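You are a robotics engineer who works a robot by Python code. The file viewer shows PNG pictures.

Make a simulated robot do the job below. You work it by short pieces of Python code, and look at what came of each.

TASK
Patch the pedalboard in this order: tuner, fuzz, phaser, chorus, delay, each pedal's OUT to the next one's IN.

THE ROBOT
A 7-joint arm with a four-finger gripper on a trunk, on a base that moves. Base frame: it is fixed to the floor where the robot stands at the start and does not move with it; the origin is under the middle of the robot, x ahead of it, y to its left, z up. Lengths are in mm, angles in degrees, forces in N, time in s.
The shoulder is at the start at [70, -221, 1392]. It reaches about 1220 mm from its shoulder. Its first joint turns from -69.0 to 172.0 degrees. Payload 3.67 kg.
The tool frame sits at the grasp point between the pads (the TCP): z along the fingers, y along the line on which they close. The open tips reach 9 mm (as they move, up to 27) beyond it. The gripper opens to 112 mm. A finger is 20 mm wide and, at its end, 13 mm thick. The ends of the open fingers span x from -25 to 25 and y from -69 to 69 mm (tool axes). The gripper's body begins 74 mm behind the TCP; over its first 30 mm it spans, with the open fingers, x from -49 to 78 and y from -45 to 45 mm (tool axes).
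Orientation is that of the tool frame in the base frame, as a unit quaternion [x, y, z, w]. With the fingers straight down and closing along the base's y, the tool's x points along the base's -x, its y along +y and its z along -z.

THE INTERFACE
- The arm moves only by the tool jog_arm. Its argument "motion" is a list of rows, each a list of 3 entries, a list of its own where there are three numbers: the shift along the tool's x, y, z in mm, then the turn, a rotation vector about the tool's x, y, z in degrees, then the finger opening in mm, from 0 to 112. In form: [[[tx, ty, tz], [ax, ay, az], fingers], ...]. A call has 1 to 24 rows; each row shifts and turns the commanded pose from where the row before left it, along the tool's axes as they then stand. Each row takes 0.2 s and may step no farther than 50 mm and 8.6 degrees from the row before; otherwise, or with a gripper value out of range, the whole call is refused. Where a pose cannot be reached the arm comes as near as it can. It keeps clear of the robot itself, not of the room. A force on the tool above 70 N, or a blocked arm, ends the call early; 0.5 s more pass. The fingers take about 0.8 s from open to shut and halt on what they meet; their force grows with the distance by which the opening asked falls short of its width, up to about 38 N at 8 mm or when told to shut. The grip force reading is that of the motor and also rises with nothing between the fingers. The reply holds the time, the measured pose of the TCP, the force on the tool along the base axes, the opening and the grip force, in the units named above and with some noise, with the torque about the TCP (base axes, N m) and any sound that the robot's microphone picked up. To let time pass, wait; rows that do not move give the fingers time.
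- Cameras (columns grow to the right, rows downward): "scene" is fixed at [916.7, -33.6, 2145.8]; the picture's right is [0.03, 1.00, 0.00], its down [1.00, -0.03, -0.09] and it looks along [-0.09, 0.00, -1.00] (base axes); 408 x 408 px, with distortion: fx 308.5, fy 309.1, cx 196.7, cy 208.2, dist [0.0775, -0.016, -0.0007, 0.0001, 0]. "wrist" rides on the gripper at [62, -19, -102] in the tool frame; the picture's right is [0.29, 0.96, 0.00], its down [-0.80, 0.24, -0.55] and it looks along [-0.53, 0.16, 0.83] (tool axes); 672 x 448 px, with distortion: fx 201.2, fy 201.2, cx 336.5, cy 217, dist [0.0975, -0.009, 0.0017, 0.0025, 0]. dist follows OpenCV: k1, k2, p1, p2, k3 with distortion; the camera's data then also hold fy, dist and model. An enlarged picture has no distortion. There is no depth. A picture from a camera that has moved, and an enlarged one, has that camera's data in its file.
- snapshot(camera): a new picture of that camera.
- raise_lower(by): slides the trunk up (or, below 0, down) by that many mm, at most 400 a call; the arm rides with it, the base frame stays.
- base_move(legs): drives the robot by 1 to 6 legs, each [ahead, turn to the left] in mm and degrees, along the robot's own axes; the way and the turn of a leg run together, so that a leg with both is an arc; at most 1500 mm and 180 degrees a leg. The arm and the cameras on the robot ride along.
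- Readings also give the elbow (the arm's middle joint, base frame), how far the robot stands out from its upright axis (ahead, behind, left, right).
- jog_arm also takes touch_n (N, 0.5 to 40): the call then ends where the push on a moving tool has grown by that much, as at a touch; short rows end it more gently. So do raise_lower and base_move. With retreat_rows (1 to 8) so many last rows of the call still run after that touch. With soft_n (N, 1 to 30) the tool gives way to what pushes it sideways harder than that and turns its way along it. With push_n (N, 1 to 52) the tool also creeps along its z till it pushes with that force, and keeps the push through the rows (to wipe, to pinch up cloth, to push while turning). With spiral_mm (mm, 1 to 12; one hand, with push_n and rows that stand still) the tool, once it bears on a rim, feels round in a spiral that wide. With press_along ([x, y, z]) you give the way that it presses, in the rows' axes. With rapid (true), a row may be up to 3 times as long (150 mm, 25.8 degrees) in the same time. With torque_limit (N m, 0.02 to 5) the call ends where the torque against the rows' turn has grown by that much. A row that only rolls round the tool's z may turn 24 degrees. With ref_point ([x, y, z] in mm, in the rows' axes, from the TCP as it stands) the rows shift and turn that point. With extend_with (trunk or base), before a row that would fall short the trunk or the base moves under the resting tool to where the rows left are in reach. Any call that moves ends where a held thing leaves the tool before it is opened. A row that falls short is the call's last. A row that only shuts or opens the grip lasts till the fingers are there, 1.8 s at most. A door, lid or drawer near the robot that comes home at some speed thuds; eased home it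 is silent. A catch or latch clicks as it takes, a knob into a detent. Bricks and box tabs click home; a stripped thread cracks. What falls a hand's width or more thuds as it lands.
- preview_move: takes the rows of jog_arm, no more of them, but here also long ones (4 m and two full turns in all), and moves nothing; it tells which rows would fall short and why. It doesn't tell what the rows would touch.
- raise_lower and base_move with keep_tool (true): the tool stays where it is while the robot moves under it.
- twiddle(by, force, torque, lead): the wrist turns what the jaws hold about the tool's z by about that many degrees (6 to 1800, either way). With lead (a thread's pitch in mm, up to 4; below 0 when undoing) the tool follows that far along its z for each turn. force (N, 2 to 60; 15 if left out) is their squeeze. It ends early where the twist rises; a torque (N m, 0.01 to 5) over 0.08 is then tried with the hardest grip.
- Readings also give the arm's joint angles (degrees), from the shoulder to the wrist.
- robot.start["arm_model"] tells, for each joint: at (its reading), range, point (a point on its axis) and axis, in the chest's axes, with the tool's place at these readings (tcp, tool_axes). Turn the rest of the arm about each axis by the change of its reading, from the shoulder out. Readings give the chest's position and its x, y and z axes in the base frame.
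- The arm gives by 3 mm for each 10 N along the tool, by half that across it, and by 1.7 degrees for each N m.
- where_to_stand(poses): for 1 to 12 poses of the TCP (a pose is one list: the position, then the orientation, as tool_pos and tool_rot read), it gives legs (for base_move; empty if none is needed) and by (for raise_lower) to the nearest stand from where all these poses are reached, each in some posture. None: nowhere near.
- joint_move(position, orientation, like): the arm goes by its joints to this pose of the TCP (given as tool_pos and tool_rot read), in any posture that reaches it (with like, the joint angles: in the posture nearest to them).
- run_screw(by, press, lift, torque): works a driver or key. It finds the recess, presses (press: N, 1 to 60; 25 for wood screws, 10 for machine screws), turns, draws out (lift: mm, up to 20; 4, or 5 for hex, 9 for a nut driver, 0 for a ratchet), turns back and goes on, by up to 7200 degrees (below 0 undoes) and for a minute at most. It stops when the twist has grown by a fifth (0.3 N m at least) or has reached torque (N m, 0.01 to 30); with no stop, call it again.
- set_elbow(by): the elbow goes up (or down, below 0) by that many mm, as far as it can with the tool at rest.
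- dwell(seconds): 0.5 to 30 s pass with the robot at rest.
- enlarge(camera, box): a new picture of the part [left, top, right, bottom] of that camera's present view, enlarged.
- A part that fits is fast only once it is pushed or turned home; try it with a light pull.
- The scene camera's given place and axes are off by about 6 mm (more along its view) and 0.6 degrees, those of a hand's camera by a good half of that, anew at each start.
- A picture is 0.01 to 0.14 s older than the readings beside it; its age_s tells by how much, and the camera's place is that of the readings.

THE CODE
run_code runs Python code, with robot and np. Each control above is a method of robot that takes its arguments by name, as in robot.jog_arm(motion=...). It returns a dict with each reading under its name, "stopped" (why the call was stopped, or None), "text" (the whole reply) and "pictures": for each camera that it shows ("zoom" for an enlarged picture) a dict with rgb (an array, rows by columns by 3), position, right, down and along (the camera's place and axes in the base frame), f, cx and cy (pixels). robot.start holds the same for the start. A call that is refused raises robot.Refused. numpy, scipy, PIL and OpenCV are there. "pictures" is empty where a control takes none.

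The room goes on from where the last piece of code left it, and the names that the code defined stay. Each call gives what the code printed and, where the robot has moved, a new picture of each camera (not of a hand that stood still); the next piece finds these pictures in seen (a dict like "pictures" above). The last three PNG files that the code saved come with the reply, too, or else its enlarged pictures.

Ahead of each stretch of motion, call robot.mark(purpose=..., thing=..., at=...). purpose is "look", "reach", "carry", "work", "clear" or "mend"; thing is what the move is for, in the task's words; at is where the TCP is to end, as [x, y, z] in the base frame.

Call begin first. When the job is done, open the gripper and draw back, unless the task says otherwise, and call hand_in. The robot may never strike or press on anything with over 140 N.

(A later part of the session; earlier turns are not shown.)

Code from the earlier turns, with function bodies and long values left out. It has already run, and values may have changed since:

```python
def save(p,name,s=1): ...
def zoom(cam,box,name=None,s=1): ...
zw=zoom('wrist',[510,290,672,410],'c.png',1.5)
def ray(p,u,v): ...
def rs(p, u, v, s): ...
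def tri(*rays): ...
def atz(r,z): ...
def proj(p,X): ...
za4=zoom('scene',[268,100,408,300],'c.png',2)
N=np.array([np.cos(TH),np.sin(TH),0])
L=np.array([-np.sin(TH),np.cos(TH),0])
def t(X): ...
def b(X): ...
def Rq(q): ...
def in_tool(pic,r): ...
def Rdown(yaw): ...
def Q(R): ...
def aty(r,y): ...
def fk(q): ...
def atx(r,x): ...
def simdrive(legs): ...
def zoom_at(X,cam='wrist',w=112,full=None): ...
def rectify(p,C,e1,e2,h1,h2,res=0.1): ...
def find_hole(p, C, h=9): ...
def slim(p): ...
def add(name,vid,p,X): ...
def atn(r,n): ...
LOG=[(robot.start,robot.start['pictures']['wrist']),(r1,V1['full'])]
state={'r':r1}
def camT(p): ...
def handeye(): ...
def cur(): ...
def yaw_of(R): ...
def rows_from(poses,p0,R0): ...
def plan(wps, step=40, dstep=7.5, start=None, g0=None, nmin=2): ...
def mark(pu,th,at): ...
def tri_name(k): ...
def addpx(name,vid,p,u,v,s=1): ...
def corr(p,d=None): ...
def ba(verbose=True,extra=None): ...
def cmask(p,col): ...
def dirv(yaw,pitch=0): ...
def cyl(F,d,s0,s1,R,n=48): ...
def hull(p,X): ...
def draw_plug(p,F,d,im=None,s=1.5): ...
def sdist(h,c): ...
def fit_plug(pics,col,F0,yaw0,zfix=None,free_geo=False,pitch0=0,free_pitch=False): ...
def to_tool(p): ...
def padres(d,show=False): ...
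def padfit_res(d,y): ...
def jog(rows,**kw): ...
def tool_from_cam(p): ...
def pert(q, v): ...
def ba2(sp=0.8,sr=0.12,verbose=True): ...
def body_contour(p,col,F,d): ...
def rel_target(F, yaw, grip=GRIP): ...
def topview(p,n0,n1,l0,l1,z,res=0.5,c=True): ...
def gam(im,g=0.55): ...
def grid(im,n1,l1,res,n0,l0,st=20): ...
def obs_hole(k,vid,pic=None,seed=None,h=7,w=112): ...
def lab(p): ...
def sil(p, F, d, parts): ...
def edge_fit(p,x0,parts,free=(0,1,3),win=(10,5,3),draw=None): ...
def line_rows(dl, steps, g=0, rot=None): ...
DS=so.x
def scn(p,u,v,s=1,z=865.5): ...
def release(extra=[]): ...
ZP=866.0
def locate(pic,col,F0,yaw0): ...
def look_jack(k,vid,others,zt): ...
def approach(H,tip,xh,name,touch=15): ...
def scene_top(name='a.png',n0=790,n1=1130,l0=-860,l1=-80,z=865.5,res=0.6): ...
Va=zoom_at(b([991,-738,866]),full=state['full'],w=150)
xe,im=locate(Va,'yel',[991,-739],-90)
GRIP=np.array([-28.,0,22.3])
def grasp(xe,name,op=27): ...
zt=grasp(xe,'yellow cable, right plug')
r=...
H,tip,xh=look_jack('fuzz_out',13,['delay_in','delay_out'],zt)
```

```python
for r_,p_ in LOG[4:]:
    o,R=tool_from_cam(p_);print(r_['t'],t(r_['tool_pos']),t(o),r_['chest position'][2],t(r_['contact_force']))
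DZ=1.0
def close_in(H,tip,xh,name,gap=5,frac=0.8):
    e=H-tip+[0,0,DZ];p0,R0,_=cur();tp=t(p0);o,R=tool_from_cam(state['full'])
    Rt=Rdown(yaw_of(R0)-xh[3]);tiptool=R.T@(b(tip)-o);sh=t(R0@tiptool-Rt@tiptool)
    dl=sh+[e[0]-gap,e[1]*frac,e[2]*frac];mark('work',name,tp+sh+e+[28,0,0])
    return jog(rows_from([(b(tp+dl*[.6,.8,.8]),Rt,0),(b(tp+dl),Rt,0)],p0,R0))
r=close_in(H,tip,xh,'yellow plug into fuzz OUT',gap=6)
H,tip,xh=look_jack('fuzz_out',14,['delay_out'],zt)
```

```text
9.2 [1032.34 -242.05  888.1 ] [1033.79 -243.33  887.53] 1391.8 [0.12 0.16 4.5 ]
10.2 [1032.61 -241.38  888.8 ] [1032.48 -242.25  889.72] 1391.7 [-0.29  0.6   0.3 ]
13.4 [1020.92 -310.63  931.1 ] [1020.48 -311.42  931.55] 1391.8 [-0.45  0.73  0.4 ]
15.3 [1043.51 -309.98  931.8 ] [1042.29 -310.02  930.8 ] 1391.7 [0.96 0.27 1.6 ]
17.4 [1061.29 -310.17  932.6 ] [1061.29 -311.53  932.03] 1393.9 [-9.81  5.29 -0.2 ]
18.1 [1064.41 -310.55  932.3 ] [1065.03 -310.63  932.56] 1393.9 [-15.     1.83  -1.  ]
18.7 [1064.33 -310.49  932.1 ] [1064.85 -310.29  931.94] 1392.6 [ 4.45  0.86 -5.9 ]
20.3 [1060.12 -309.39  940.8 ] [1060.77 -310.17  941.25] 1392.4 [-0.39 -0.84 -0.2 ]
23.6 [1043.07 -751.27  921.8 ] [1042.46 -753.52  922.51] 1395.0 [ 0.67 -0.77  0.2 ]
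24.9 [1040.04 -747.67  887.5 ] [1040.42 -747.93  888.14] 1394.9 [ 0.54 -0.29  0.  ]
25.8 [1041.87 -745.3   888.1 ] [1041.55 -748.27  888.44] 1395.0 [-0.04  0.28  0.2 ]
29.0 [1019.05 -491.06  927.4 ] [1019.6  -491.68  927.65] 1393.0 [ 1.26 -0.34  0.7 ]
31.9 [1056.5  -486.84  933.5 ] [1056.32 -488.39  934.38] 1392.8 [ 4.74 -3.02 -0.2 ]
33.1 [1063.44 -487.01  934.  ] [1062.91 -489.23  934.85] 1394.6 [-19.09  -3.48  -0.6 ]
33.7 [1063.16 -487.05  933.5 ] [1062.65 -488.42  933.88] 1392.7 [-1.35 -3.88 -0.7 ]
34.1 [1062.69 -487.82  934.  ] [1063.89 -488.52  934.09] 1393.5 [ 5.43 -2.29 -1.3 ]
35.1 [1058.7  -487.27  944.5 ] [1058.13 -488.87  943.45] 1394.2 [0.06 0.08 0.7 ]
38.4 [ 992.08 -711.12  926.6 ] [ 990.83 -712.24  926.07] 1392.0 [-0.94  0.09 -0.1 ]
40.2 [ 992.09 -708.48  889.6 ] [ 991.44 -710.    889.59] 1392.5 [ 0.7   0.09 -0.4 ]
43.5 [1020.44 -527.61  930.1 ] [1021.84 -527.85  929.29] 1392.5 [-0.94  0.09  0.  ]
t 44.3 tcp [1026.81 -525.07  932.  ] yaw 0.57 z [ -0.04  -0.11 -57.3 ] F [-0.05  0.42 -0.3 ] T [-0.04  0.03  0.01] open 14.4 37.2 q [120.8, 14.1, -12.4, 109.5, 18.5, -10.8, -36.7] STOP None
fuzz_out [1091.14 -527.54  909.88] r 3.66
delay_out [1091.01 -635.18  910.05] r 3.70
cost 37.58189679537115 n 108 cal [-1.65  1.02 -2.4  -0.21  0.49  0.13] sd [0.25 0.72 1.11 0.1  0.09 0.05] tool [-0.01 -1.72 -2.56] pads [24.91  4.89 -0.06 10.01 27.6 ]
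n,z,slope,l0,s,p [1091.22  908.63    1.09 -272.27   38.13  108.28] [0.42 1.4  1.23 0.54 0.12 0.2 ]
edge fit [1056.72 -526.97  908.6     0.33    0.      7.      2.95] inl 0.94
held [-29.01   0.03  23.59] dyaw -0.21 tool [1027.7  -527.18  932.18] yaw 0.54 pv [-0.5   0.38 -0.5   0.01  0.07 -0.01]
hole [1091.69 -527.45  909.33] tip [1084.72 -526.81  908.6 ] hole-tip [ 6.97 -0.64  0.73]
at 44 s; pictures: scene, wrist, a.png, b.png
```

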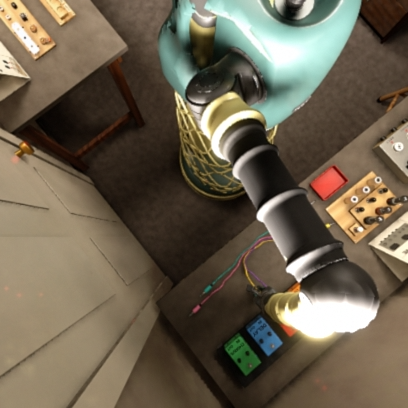

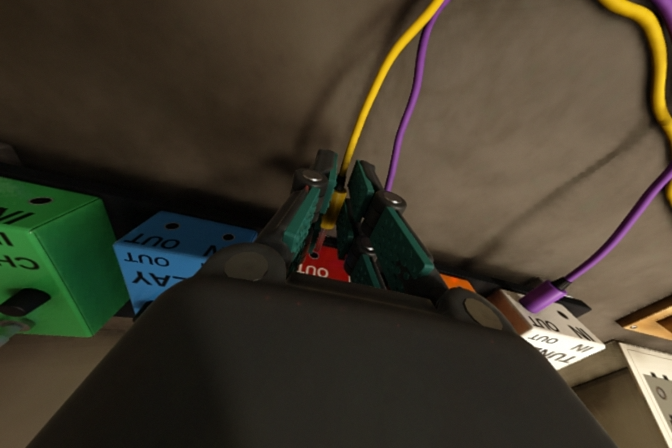

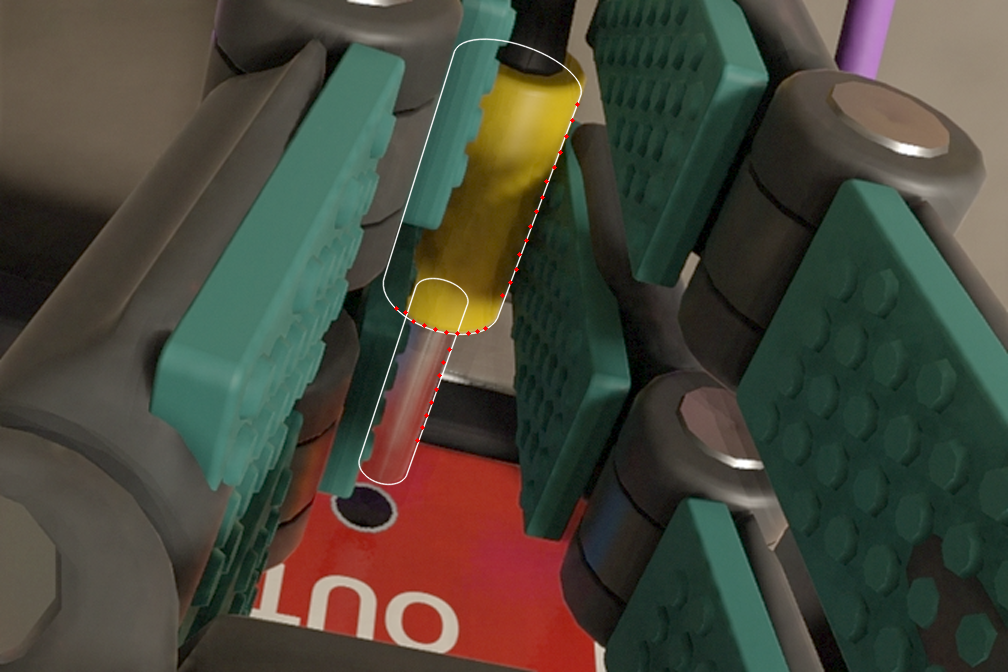

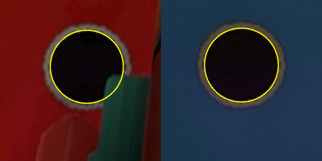

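```python
def enter(H,tip,xh,dz=0.5):
    e=H-tip+[0,0,dz];p0,R0,_=cur();tp=t(p0);o,R=tool_from_cam(state['full'])
    dy=-xh[3] if abs(xh[3])>0.6 else 0
    Rt=Rdown(yaw_of(R0)+dy) if dy else R0
    tiptool=R.T@(b(tip)-o);sh=t(R0@tiptool-Rt@tiptool)
    base=tp+sh+[0,e[1],e[2]];D=e[0];state['seat']=base+[D+28,0,0]
    ds=[d_ for d_ in (D-12,D-7,D-3,D,D+3,D+7,D+11) if d_>1.5]
    r=jog(rows_from([(b(base+[d_,0,0]),Rt,0) for d_ in ds],p0,R0),touch_n=14)
    rem=state['seat']-t(r['tool_pos']);print('to seat',rem);return r,rem
def home(rem):
    F=t(state['r']['contact_force']);tot=rem[0]+8.5+0.35*F[0]
    sh=np.array([5,5,5,4,3,2.]);sh*=tot/sh.sum()
    rows=[[[-float(d_),0,0],[0,0,0],0] for d_ in sh]
    rows[0][0][1]=float(np.clip(F[1]*0.2,-1,1)) if abs(F[1])>1.5 else 0;rows[0][0][2]=float(np.clip(-F[2]*0.25,-1,1)) if abs(F[2])>1.5 else 0
    r=jog(rows,touch_n=38);print('to seat',state['seat']-t(r['tool_pos']))
    save(gam(zoom('wrist',[260,170,410,270])['rgb'],0.6),'a.png',1.5);return r
def pull():
    r0=state['r'];F=t(r0['contact_force'])[0];d_=(-F+4.5)*0.45
    r=jog([[[d_/2,0,0],[0,0,0],0]]*2);print('moved',t(r['tool_pos'])-t(r0['tool_pos']));return r
r,rem=enter(H,tip,xh)
if not r['stopped'] and rem[0]<21:
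    r=home(rem)
    if 'snap' in str(r.get('heard')): r=pull()
scene_top('b.png');
```

```text
t 45.6 tcp [1043.18 -525.94  932.4 ] yaw 0.83 z [ -0.36  -0.   -57.3 ] F [-1.86 -1.6  -5.2 ] T [-0.01  0.37 -0.05] open 14.4 37.4 q [120.1, 13.0, -12.8, 107.2, 19.7, -13.3, -37.1] STOP None
to seat [18.6   0.23  0.83]
t 47.2 tcp [1063.3  -526.53  932.8 ] yaw 0.83 z [ -1.02   0.22 -57.29] F [-26.28   1.93  -2.4 ] T [ 0.04  0.43 -0.06] open 14.4 38.2 q [119.0, 11.9, -12.9, 103.9, 19.6, -16.5, -36.0] STOP None
{'heard': 'snap'}
to seat [-1.51  0.83  0.43]
t 48.1 tcp [1062.88 -526.59  932.3 ] yaw 0.94 z [ -0.11   0.04 -57.3 ] F [ 6.95  1.97 -8.1 ] T [ 0.07  0.19 -0.05] open 14.4 38.0 q [119.6, 12.6, -12.7, 105.1, 19.4, -14.7, -36.4] STOP None
moved [-0.42 -0.05 -0.5 ]
at 48 s; pictures: scene, wrist, a.png, b.png
```

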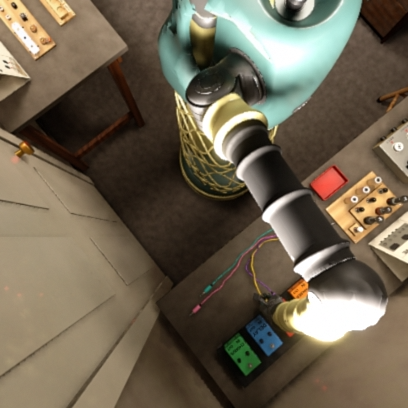

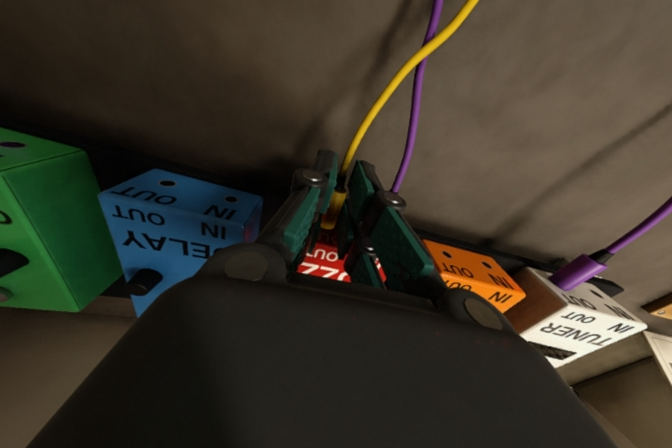

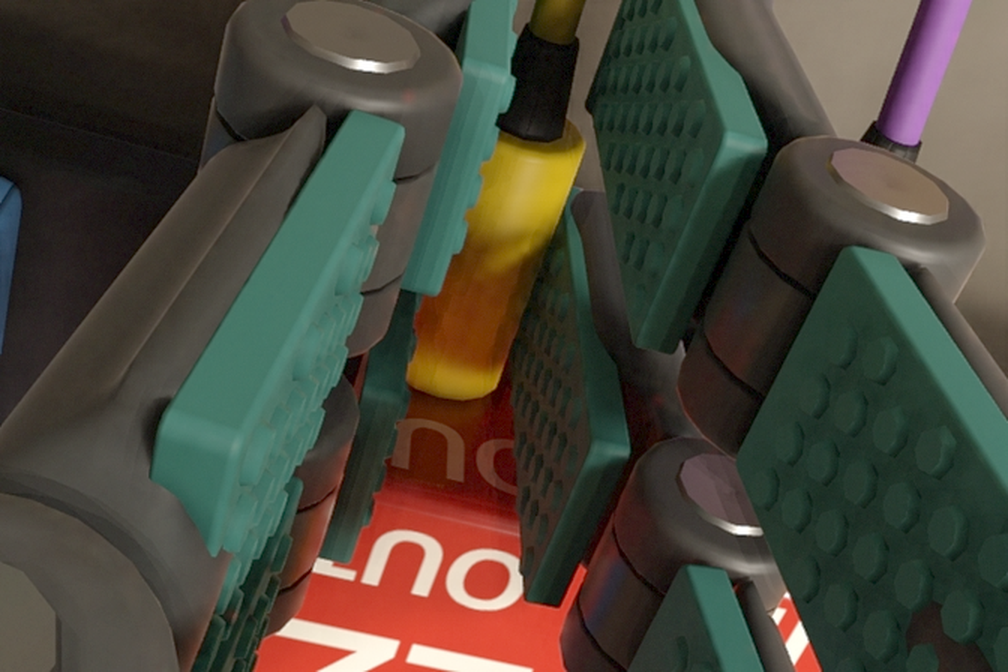

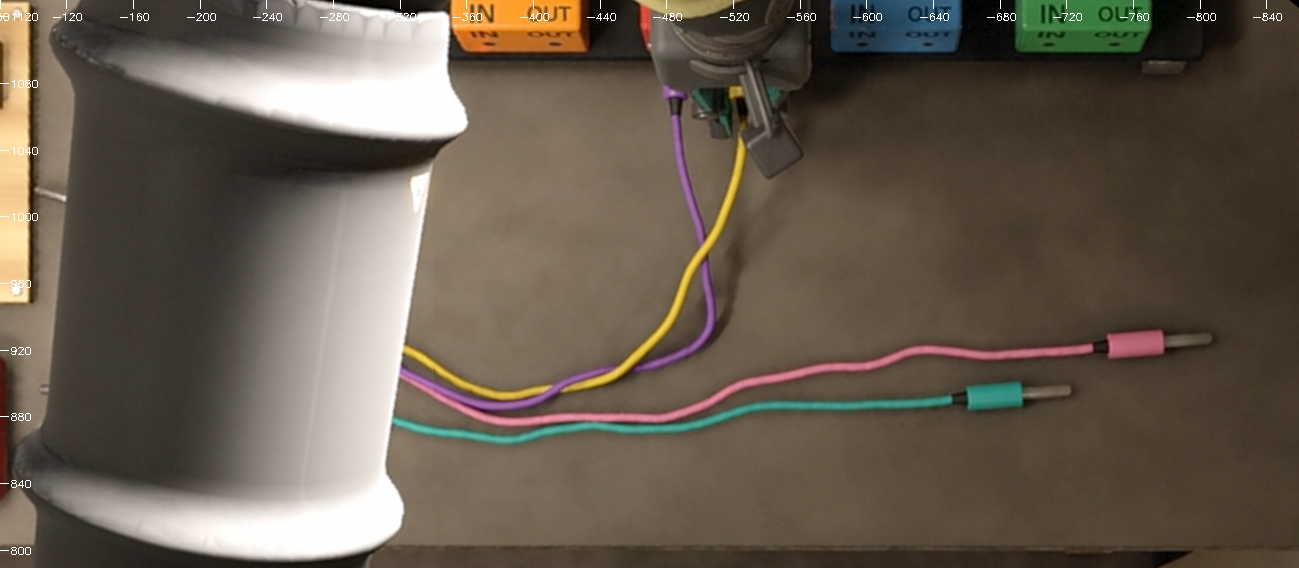

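```python
def let_go(name,op=24):
    tp=t(cur()[0]);mark('clear',name,tp+[-6,0,43]);F=t(state['r']['contact_force'])
    return jog([[[-float(np.clip(F[0]*.35,0,2.5)),0,float(np.clip(-F[2]*.15,-1,1))],[0,0,0],op],[[1,0,-10],[0,0,0],op]])
r=let_go('yellow plug in fuzz OUT')
mark('reach','yellow cable, left plug',[1005,-156,888])
r=jog(plan([([1056,-526,975],Rdown(2),26),([1030,-430,992],Rdown(25),32),([1003,-260,980],Rdown(62),34)],g0=24))
def wrist_top(name,n0,n1,l0,l1,z=866,res=0.4):
    save(grid(gam(topview(state['full'],n0,n1,l0,l1,z,res),0.7),n1,l1,res,n0,l0,20),name)
wrist_top('a.png',830,1100,-400,-40)
Va=zoom_at(b([1008,-140,866]),full=state['full'],w=168);save(gam(Va['rgb'],.7),'b.png',1.5)
scene_top('c.png');
```

```text
t 49.1 tcp [1059.88 -527.69  942.2 ] yaw 0.94 z [ -0.11   0.04 -57.3 ] F [-0.27  0.46 -0.1 ] T [ 0.   -0.03  0.01] open 23.7 0.2 q [120.4, 12.6, -13.0, 105.5, 19.2, -15.2, -36.4] STOP None
t 51.7 tcp [1003.41 -259.79  981.4 ] yaw 62.05 z [  0.18  -0.31 -57.3 ] F [-0.26 -0.18  0.7 ] T [-0.04 -0.02  0.01] open 33.5 0.1 q [126.9, -6.1, 4.0, 119.3, 0.5, -7.1, -54.9] STOP None
at 52 s; pictures: scene, wrist, a.png, b.png, c.png
```

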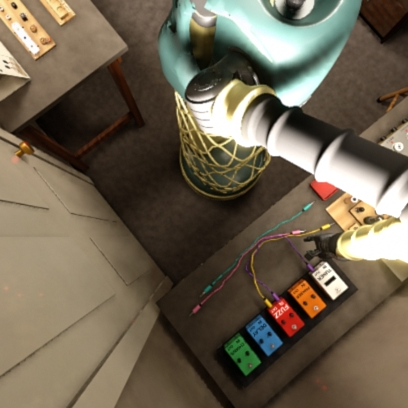

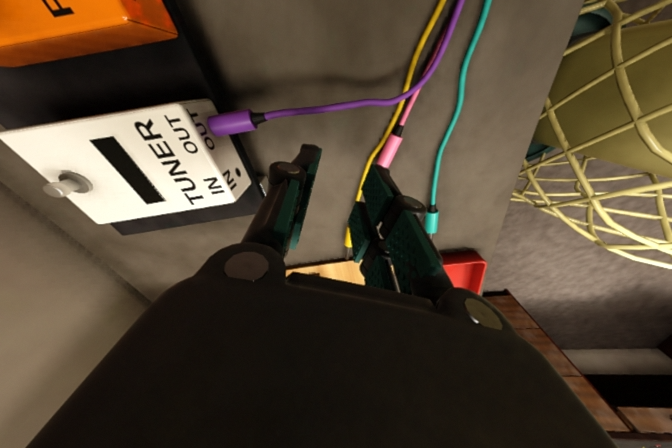

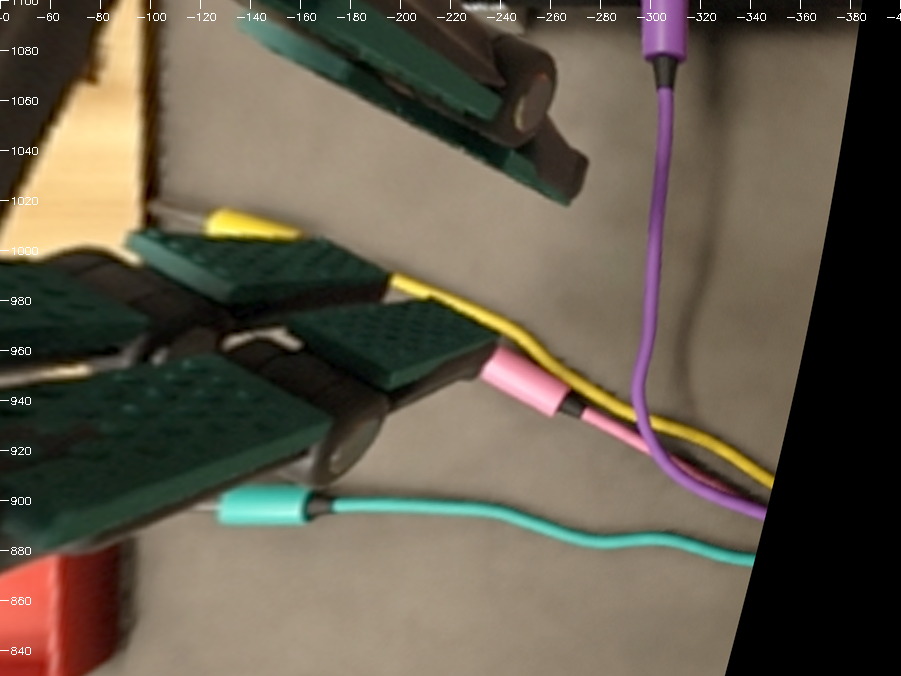

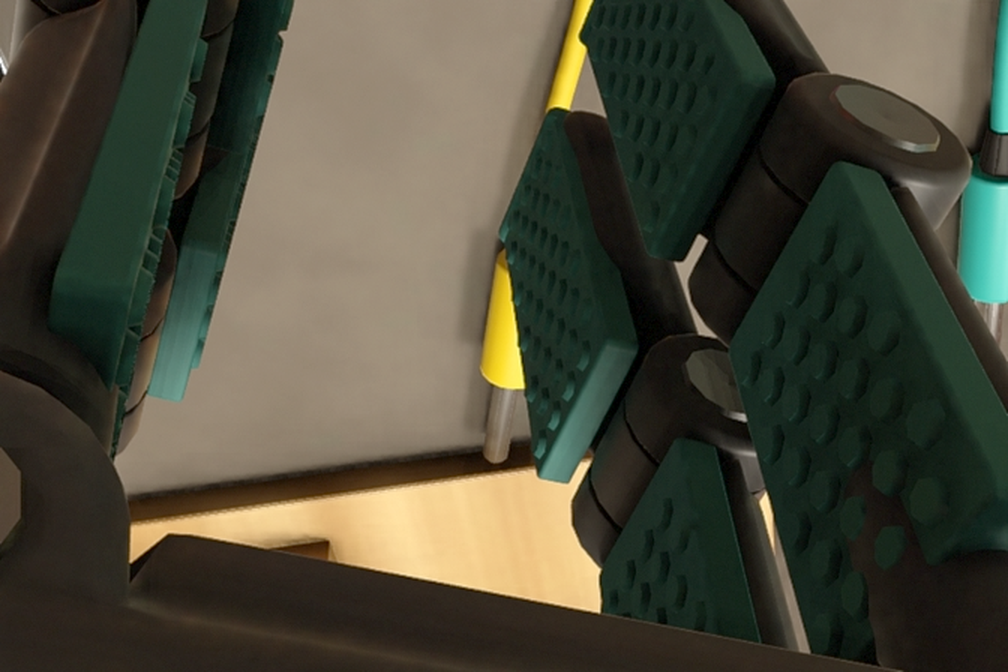

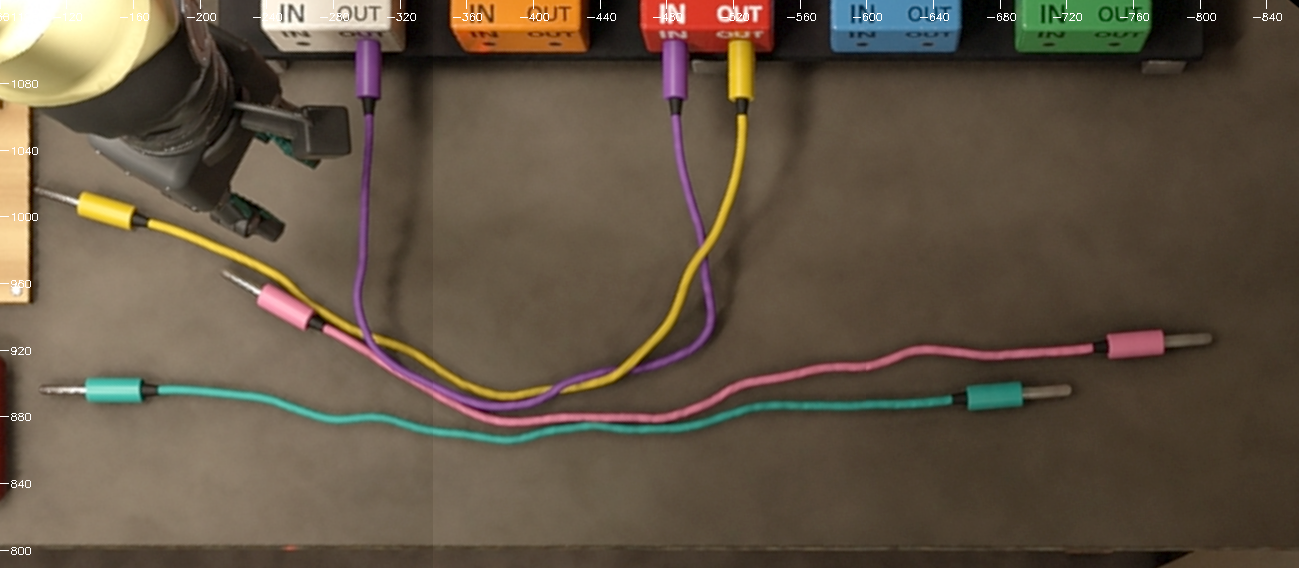

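```python
print('lamp',t(tri(rs(corr(za4,DS),625,527,2),rs(corr(zw),905,420,1.5))[0]))
r=jog(plan([([999,-175,952],Rdown(72),33),([1001,-155,926],Rdown(74),32)],step=30))
Va=zoom_at(b([1008,-135,866]),full=state['full'],w=150)
xe,im=locate(Va,'yel',[1009,-127],74);save(im,'a.png')
```

```text
lamp [1082.18  -66.    917.44]
t 53.7 tcp [1001.45 -154.65  926.  ] yaw 73.75 z [ -0.25   0.04 -57.3 ] F [-0.63 -0.65  0.2 ] T [-0.   -0.02 -0.02] open 32.2 0.0 q [120.9, -14.9, 9.1, 113.3, -1.4, -6.7, -54.5] STOP None
plug yel front [1009.8  -129.74  866.  ] yaw 73.80 pitch -0.00 R 7.00 Lb 30.00 inliers 0.54
edge fit [1009.59 -129.91  866.     73.43    0.      7.1     2.95] inl 1.00
in tool [-26.56  -0.11  59.57] dyaw -0.21 cam tool [1002.29 -155.47  925.56]
at 54 s; pictures: scene, wrist, a.png
```

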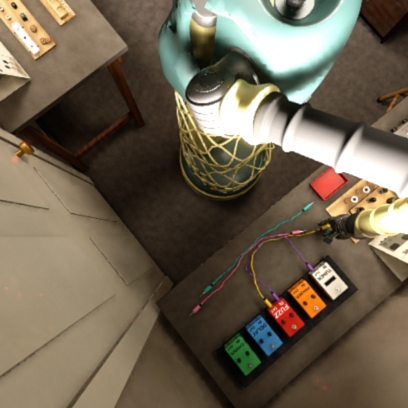

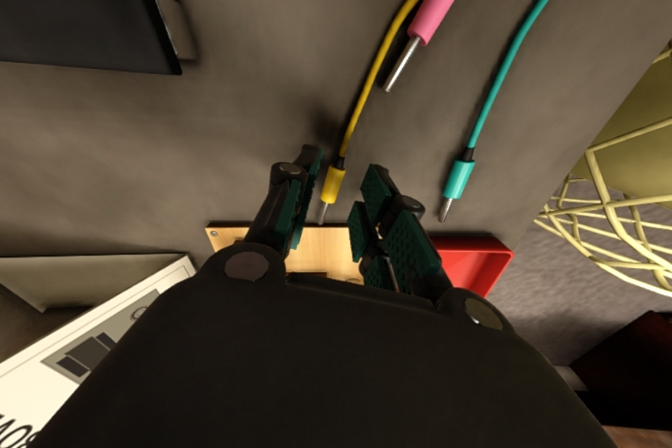

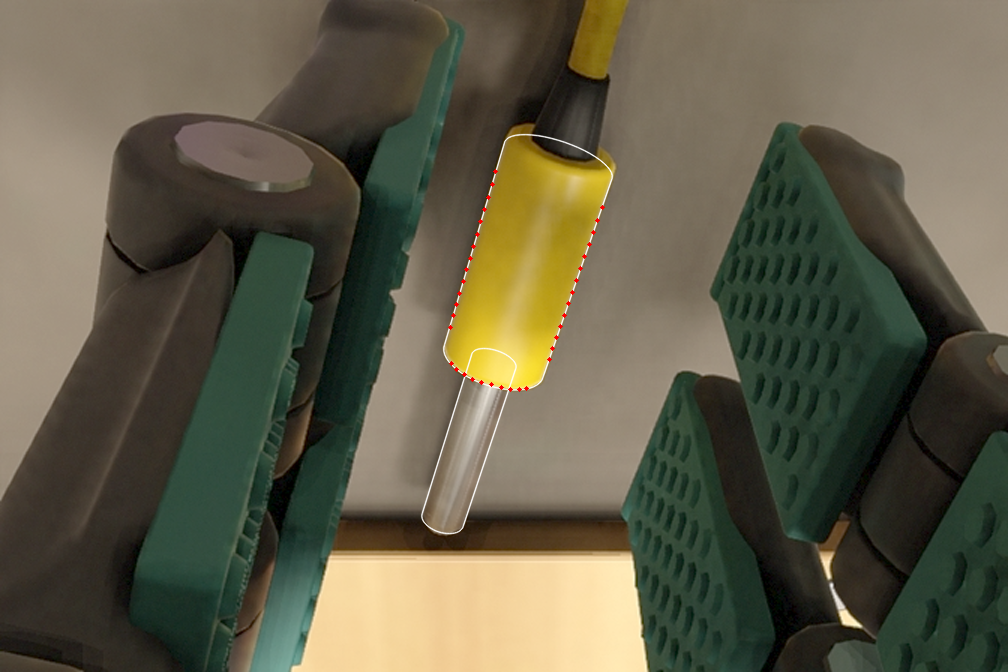

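```python
zt=grasp(xe,'yellow cable, left plug')
mark('carry','yellow cable plug to phaser IN',[1064,-380,932])
r=jog(plan([([1000,-168,930],Rdown(70),0),([1008,-250,972],Rdown(42),0),([1014,-350,968],Rdown(8),0),([1022,-380,932],Rdown(0),0)],g0=0,step=30))
H,tip,xh=look_jack('phaser_in',15,[],zt)
scene_top('c.png');
```

```text
t 56.1 tcp [1001.35 -157.73  887.7 ] yaw 73.84 z [  0.07   0.14 -57.3 ] F [-0.56 -0.07  1.6 ] T [-0.02  0.    0.01] open 14.6 37.9 q [116.7, -15.2, 8.0, 111.2, -1.9, -4.3, -54.3] STOP None
{'mean force': [-0.02, 0.02, 0.58]}
cam tool [1001.37 -157.35  888.66] z_tool 22.660775314416014
t 59.2 tcp [1019.76 -379.67  930.2 ] yaw -0.15 z [  0.43  -0.15 -57.3 ] F [ 0.34  0.12 -0.2 ] T [ 0.01 -0.02 -0.03] open 14.6 37.5 q [120.5, 2.4, -4.7, 114.7, 26.1, -6.1, -29.8] STOP None
phaser_in [1091.35 -381.1   909.7 ] r 3.68
cost 38.4800916680474 n 110 cal [-1.63  1.01 -2.46 -0.22  0.49  0.13] sd [0.25 0.72 1.11 0.1  0.09 0.05] tool [ 0.03 -1.71 -2.6 ] pads [24.92  4.89 -0.05 10.   27.62]
n,z,slope,l0,s,p [1091.2   908.8     1.23 -272.4    38.11  108.24] [0.42 1.39 1.22 0.51 0.12 0.19]
edge fit [1049.14 -380.72  907.72    0.37    0.      7.      2.95] inl 0.91
held [-28.36  -0.07  22.67] dyaw 0.59 tool [1020.61 -380.51  930.18] yaw -0.22 pv [-0.39  0.31 -0.37 -0.01  0.04  0.02]
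hole [1091.74 -381.05  909.36] tip [1077.14 -380.54  907.72] hole-tip [14.61 -0.51  1.64]
at 59 s; pictures: scene, wrist, a.png, b.png, c.png
```

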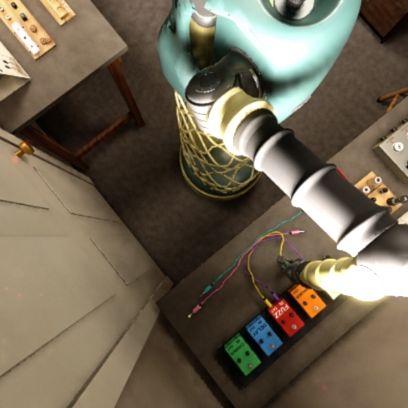

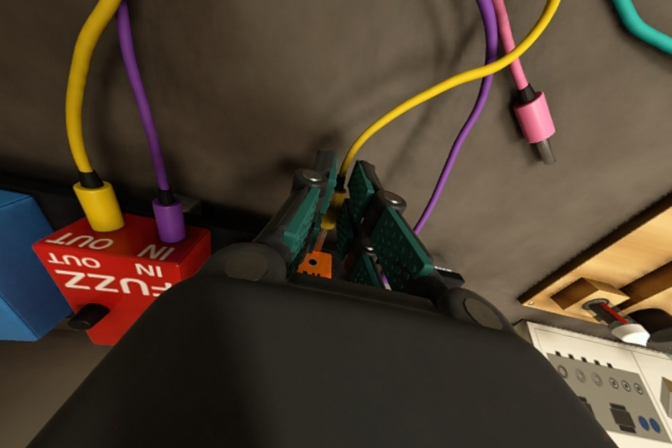

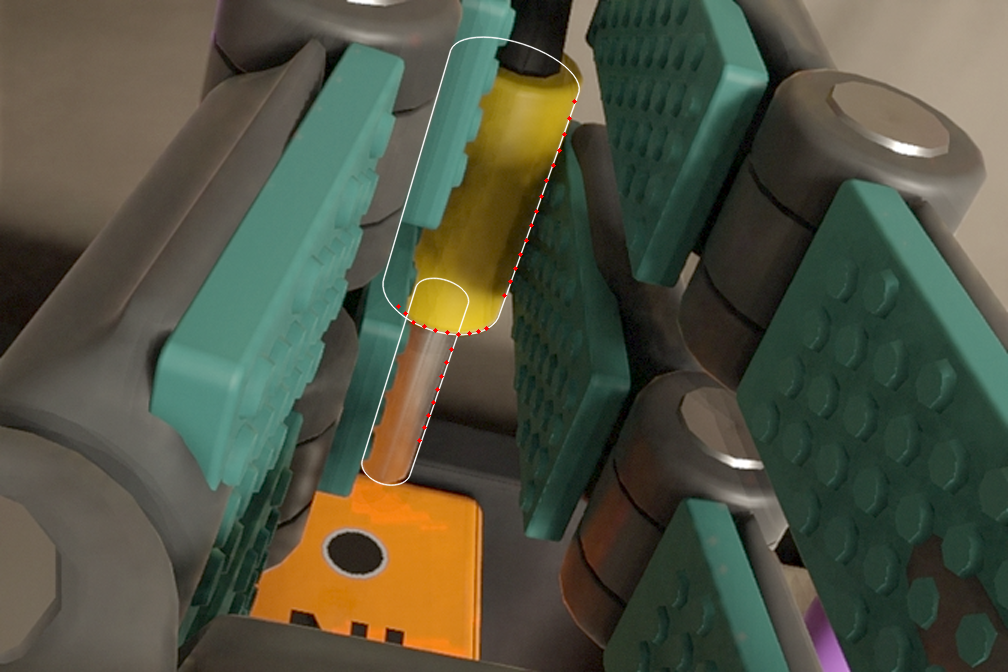

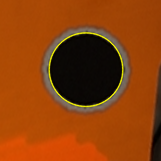

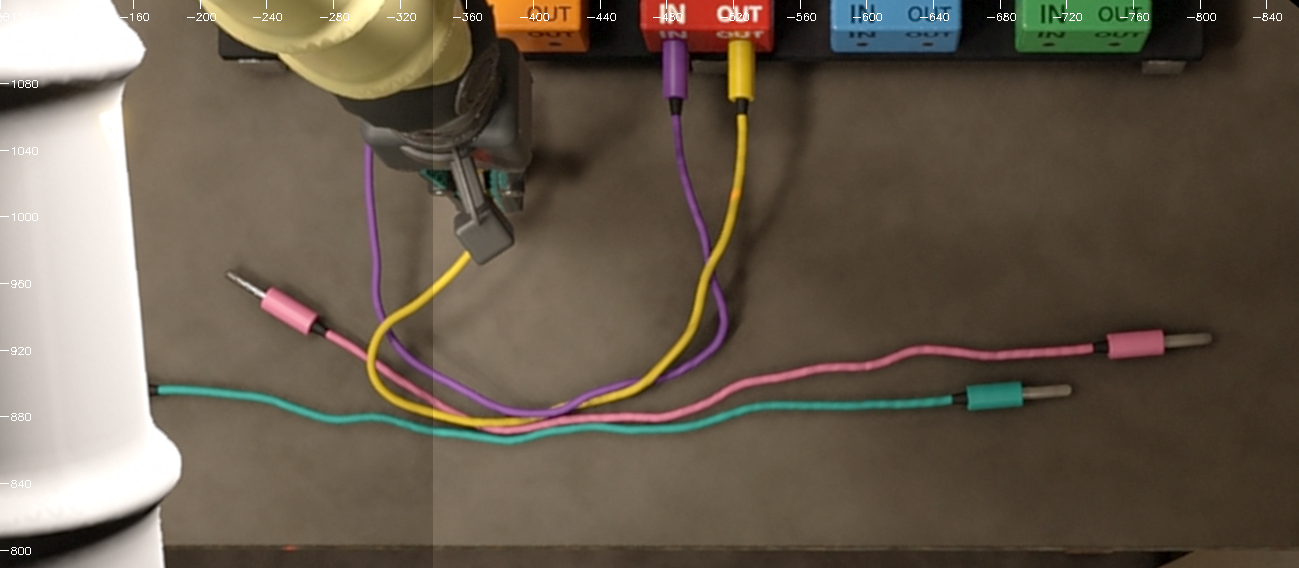

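```python
def home(rem):
    F=t(state['r']['contact_force']);tot=rem[0]+8+0.35*F[0]
    sh=np.array([5,5,5,4,3,2.]);sh*=tot/sh.sum()
    rows=[[[-float(d_),0,0],[0,0,0],0] for d_ in sh]
    rows[0][0][1]=float(np.clip(F[1]*0.2,-1,1)) if abs(F[1])>1.5 else 0;rows[0][0][2]=float(np.clip(-F[2]*0.3,-1.5,1.5)) if abs(F[2])>1.5 else 0
    r=jog(rows,touch_n=38);print('to seat',state['seat']-t(r['tool_pos']))
    save(gam(zoom('wrist',[260,170,410,270])['rgb'],0.6),'a.png',1.5);return r
def pull():
    r0=state['r'];F=t(r0['contact_force'])[0];d_=(-F+4)*0.44
    r=jog([[[d_/2,0,0],[0,0,0],0]]*2);print('moved',t(r['tool_pos'])-t(r0['tool_pos']));return r
def plug_in(H,tip,xh,name,dz=-0.5):
    mark('work',name,t(cur()[0])+H-tip+[28,0,0])
    r,rem=enter(H,tip,xh,dz)
    if not r['stopped'] and rem[0]<21:
        r=home(rem)
        if 'snap' in str(r.get('heard')): r=pull()
    else: save(gam(zoom('wrist',[260,170,410,270])['rgb'],0.6),'a.png',1.5)
    return r
r=plug_in(H,tip,xh,'yellow plug into phaser IN')
scene_top('b.png');
```

```text
t 61.0 tcp [1045.11 -379.37  932.6 ] yaw -0.40 z [  0.14  -0.29 -57.3 ] F [-4.82 -1.34  0.7 ] T [-0.05  0.09 -0.09] open 14.6 37.9 q [120.1, 0.9, -5.6, 111.5, 26.1, -9.6, -28.7] STOP None
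to seat [17.26 -0.81 -1.26]
t 62.4 tcp [1061.32 -380.11  934.7 ] yaw -0.04 z [ -0.15  -0.07 -57.3 ] F [-19.75  -0.57   3.  ] T [-0.03  0.17  0.  ] open 14.6 38.4 q [119.4, 0.0, -6.3, 108.7, 25.9, -12.3, -28.0] STOP None
{'heard': 'snap'}
to seat [ 1.05 -0.06 -3.36]
t 63.2 tcp [1061.02 -380.01  934.2 ] yaw -0.40 z [  0.5   -0.29 -57.3 ] F [ 5.91 -2.16  0.5 ] T [-0.07 -0.14 -0.12] open 14.6 38.3 q [119.7, 0.5, -5.9, 109.4, 25.9, -10.9, -28.0] STOP None
moved [-0.3  0.1 -0.5]
at 63 s; pictures: scene, wrist, a.png, b.png
```

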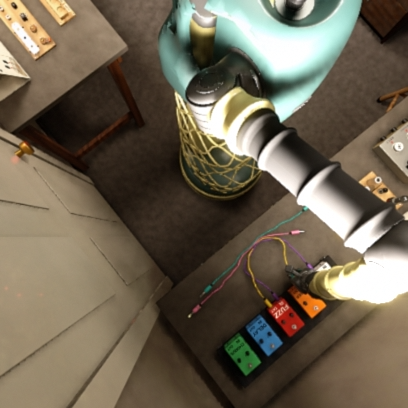

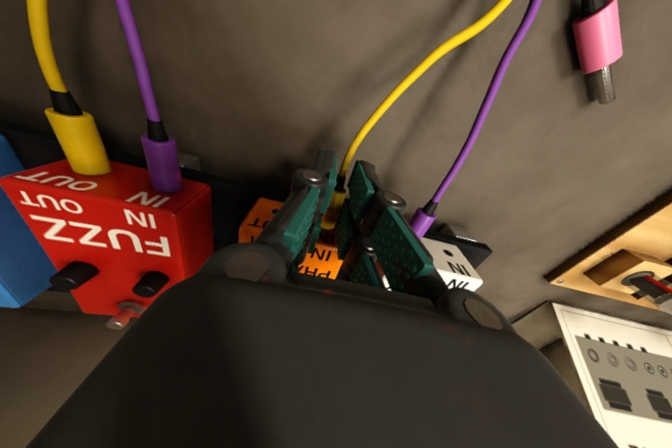

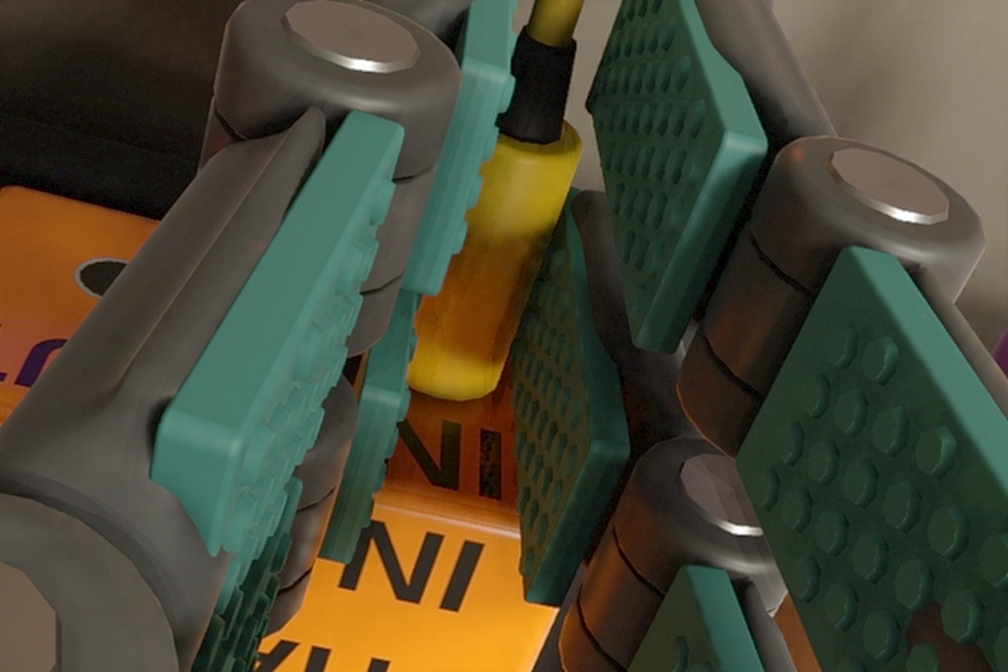

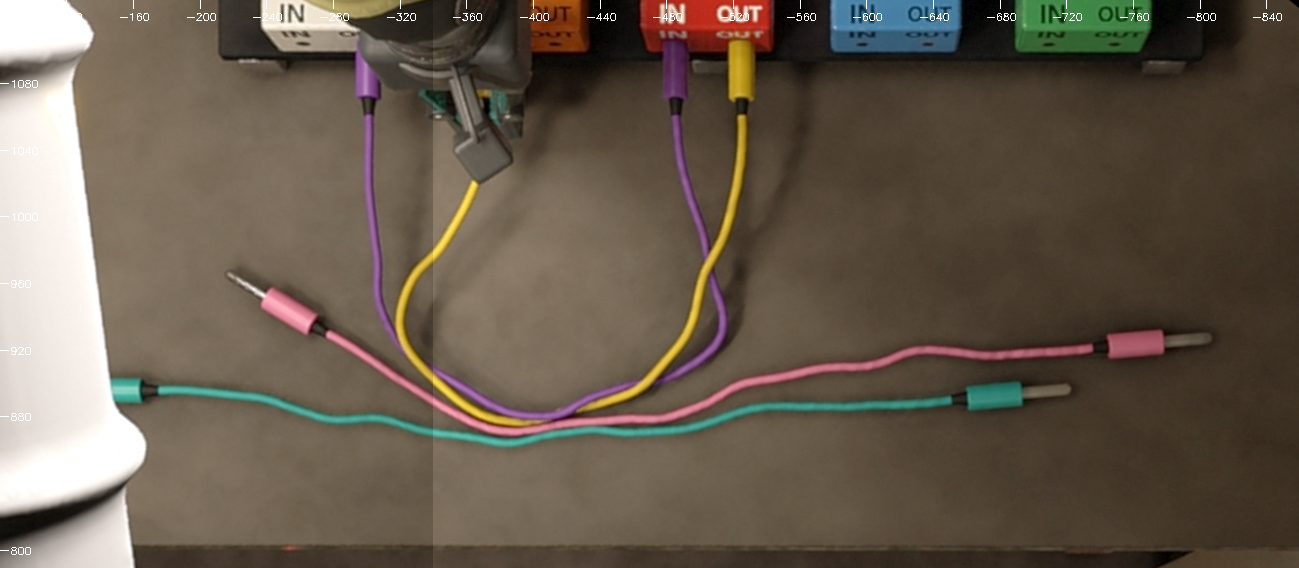

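```python
r=let_go('yellow plug in phaser IN')
mark('reach','pink cable, left plug',[938,-263,888])
r=jog(plan([([1052,-378,972],Rdown(3),26),([985,-310,975],Rdown(35),30),([942,-267,950],Rdown(55),30),([938,-263,928],Rdown(57),30)],g0=24,step=32))
Va=zoom_at(b([948,-247,866]),full=state['full'],w=150)
xe,im=locate(Va,'pink',[953,-240],57);save(im,'a.png')
wrist_top('b.png',860,1020,-360,-180,res=0.25)
```

```text
t 64.3 tcp [1060.01 -379.36  942.7 ] yaw -0.40 z [  0.11   0.32 -57.3 ] F [ 0.29  0.54 -0.8 ] T [0.03 0.   0.02] open 23.6 0.1 q [120.4, 0.0, -6.5, 109.8, 28.8, -12.2, -30.6] STOP None
t 66.7 tcp [ 934.57 -263.95  926.9 ] yaw 57.18 z [  0.15  -0.21 -57.3 ] F [0.66 0.37 0.3 ] T [ 0.01 -0.01  0.01] open 29.6 0.0 q [121.1, -6.5, 4.0, 124.6, 4.6, 3.9, -53.8] STOP None
plug pink front [ 952.44 -239.08  866.  ] yaw 59.08 pitch 0.00 R 7.00 Lb 30.00 inliers 0.89
edge fit [ 952.54 -239.1   866.     59.06    0.      7.1     2.95] inl 1.00
in tool [-28.19  -0.97  60.17] dyaw 1.84 cam tool [ 936.26 -262.15  926.17]
at 67 s; pictures: scene, wrist, a.png, b.png
```

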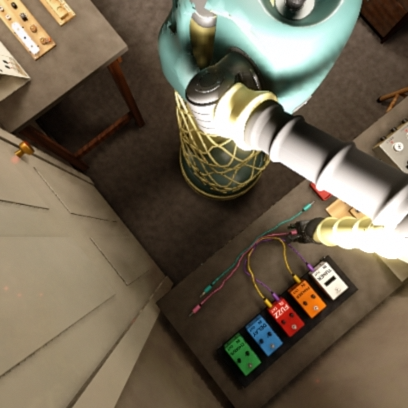

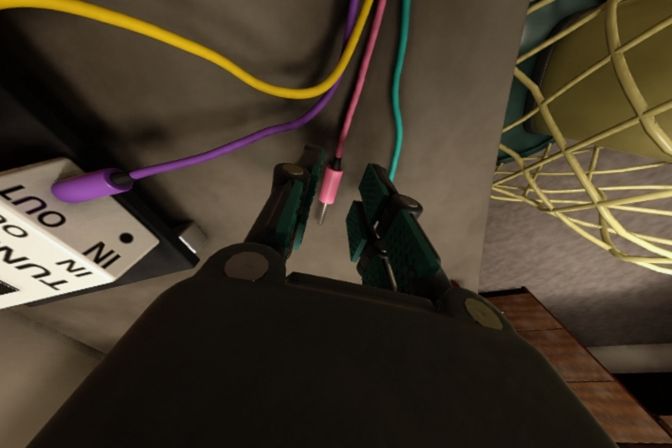

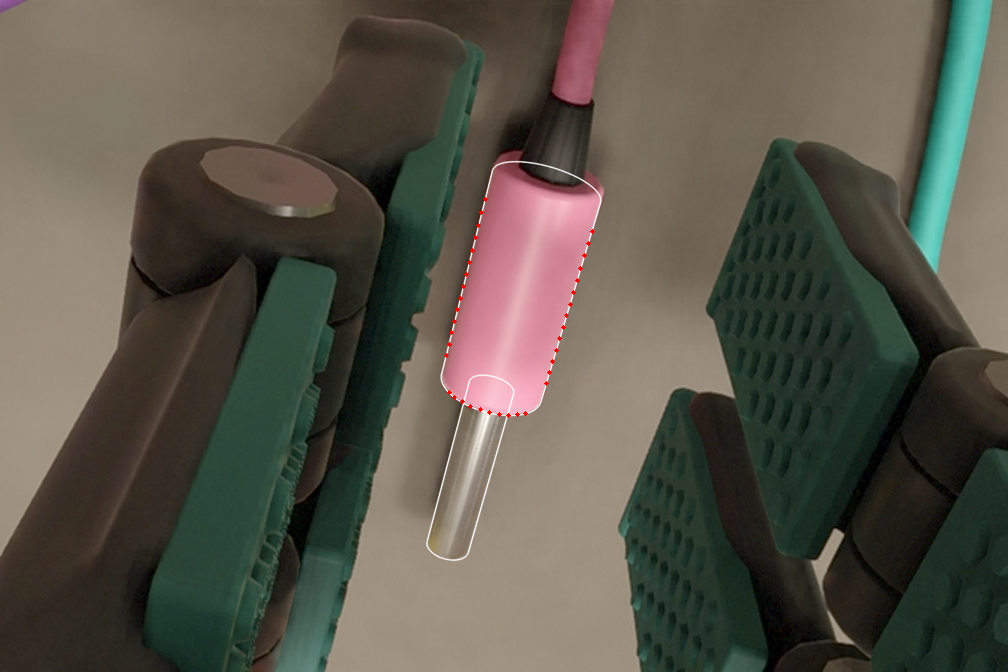

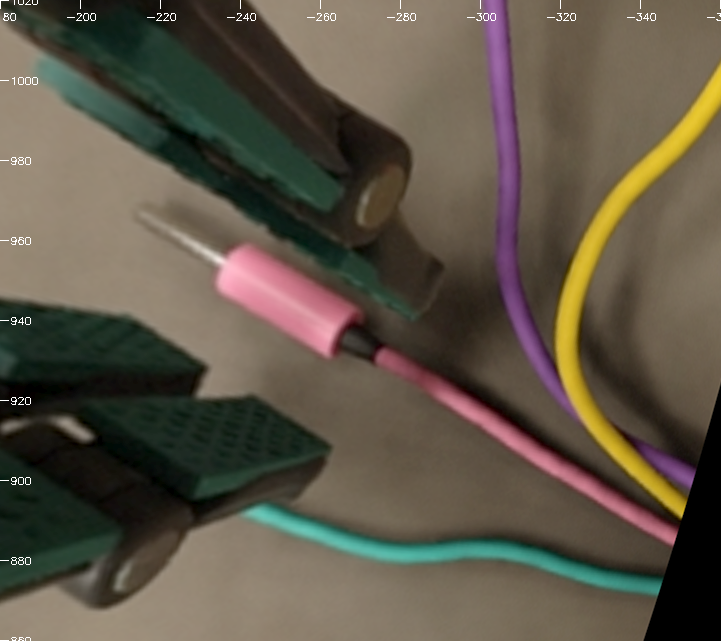

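```python
zt=grasp(xe,'pink cable, left plug',op=25)
mark('carry','pink cable plug to phaser OUT',[1063,-419,933])
r=jog(plan([([938,-268,935],Rdown(56),0),([965,-330,978],Rdown(38),0),([1010,-410,972],Rdown(6),0),([1022,-419,933],Rdown(0),0)],g0=0,step=30))
H,tip,xh=look_jack('phaser_out',16,[],zt)
scene_top('c.png');
```

```text
t 68.7 tcp [ 940.46 -264.83  889.7 ] yaw 59.05 z [ -0.09  -0.13 -57.3 ] F [-0.31  0.74  0.9 ] T [ 0.02 -0.   -0.01] open 14.7 37.6 q [116.5, -6.3, 3.4, 121.5, 3.1, 5.0, -54.6] STOP None
{'mean force': [-0.47, -0.1, 0.54]}
cam tool [ 940.68 -266.41  889.46] z_tool 23.460292184542595
t 71.4 tcp [1018.79 -418.8   932.5 ] yaw -0.04 z [  0.29  -0.22 -57.3 ] F [ 0.95  0.41 -0.3 ] T [-0.02  0.03 -0.01] open 14.7 37.9 q [120.6, 5.9, -6.7, 114.0, 22.6, -6.7, -30.5] STOP None
phaser_out [1091.3  -418.13  911.4 ] r 3.67
cost 43.180365278611404 n 112 cal [-1.61  1.01 -2.53 -0.22  0.48  0.13] sd [0.25 0.72 1.11 0.1  0.09 0.05] tool [ 0.07 -1.71 -2.67] pads [24.93  4.9  -0.02 10.   27.64]
n,z,slope,l0,s,p [1091.25  909.02    1.38 -272.39   38.1   108.23] [0.42 1.39 1.21 0.5  0.12 0.19]
edge fit [1048.25 -418.65  909.82    0.55    0.      7.      2.95] inl 0.97
held [-26.75  -0.07  23.46] dyaw 0.59 tool [1021.37 -418.52  933.14] yaw -0.04 pv [-0.88 -0.59 -1.01 -0.09  0.05 -0.02]
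hole [1092.25 -418.    910.52] tip [1076.25 -418.38  909.82] hole-tip [16.    0.39  0.7 ]
at 71 s; pictures: scene, wrist, a.png, b.png, c.png
```

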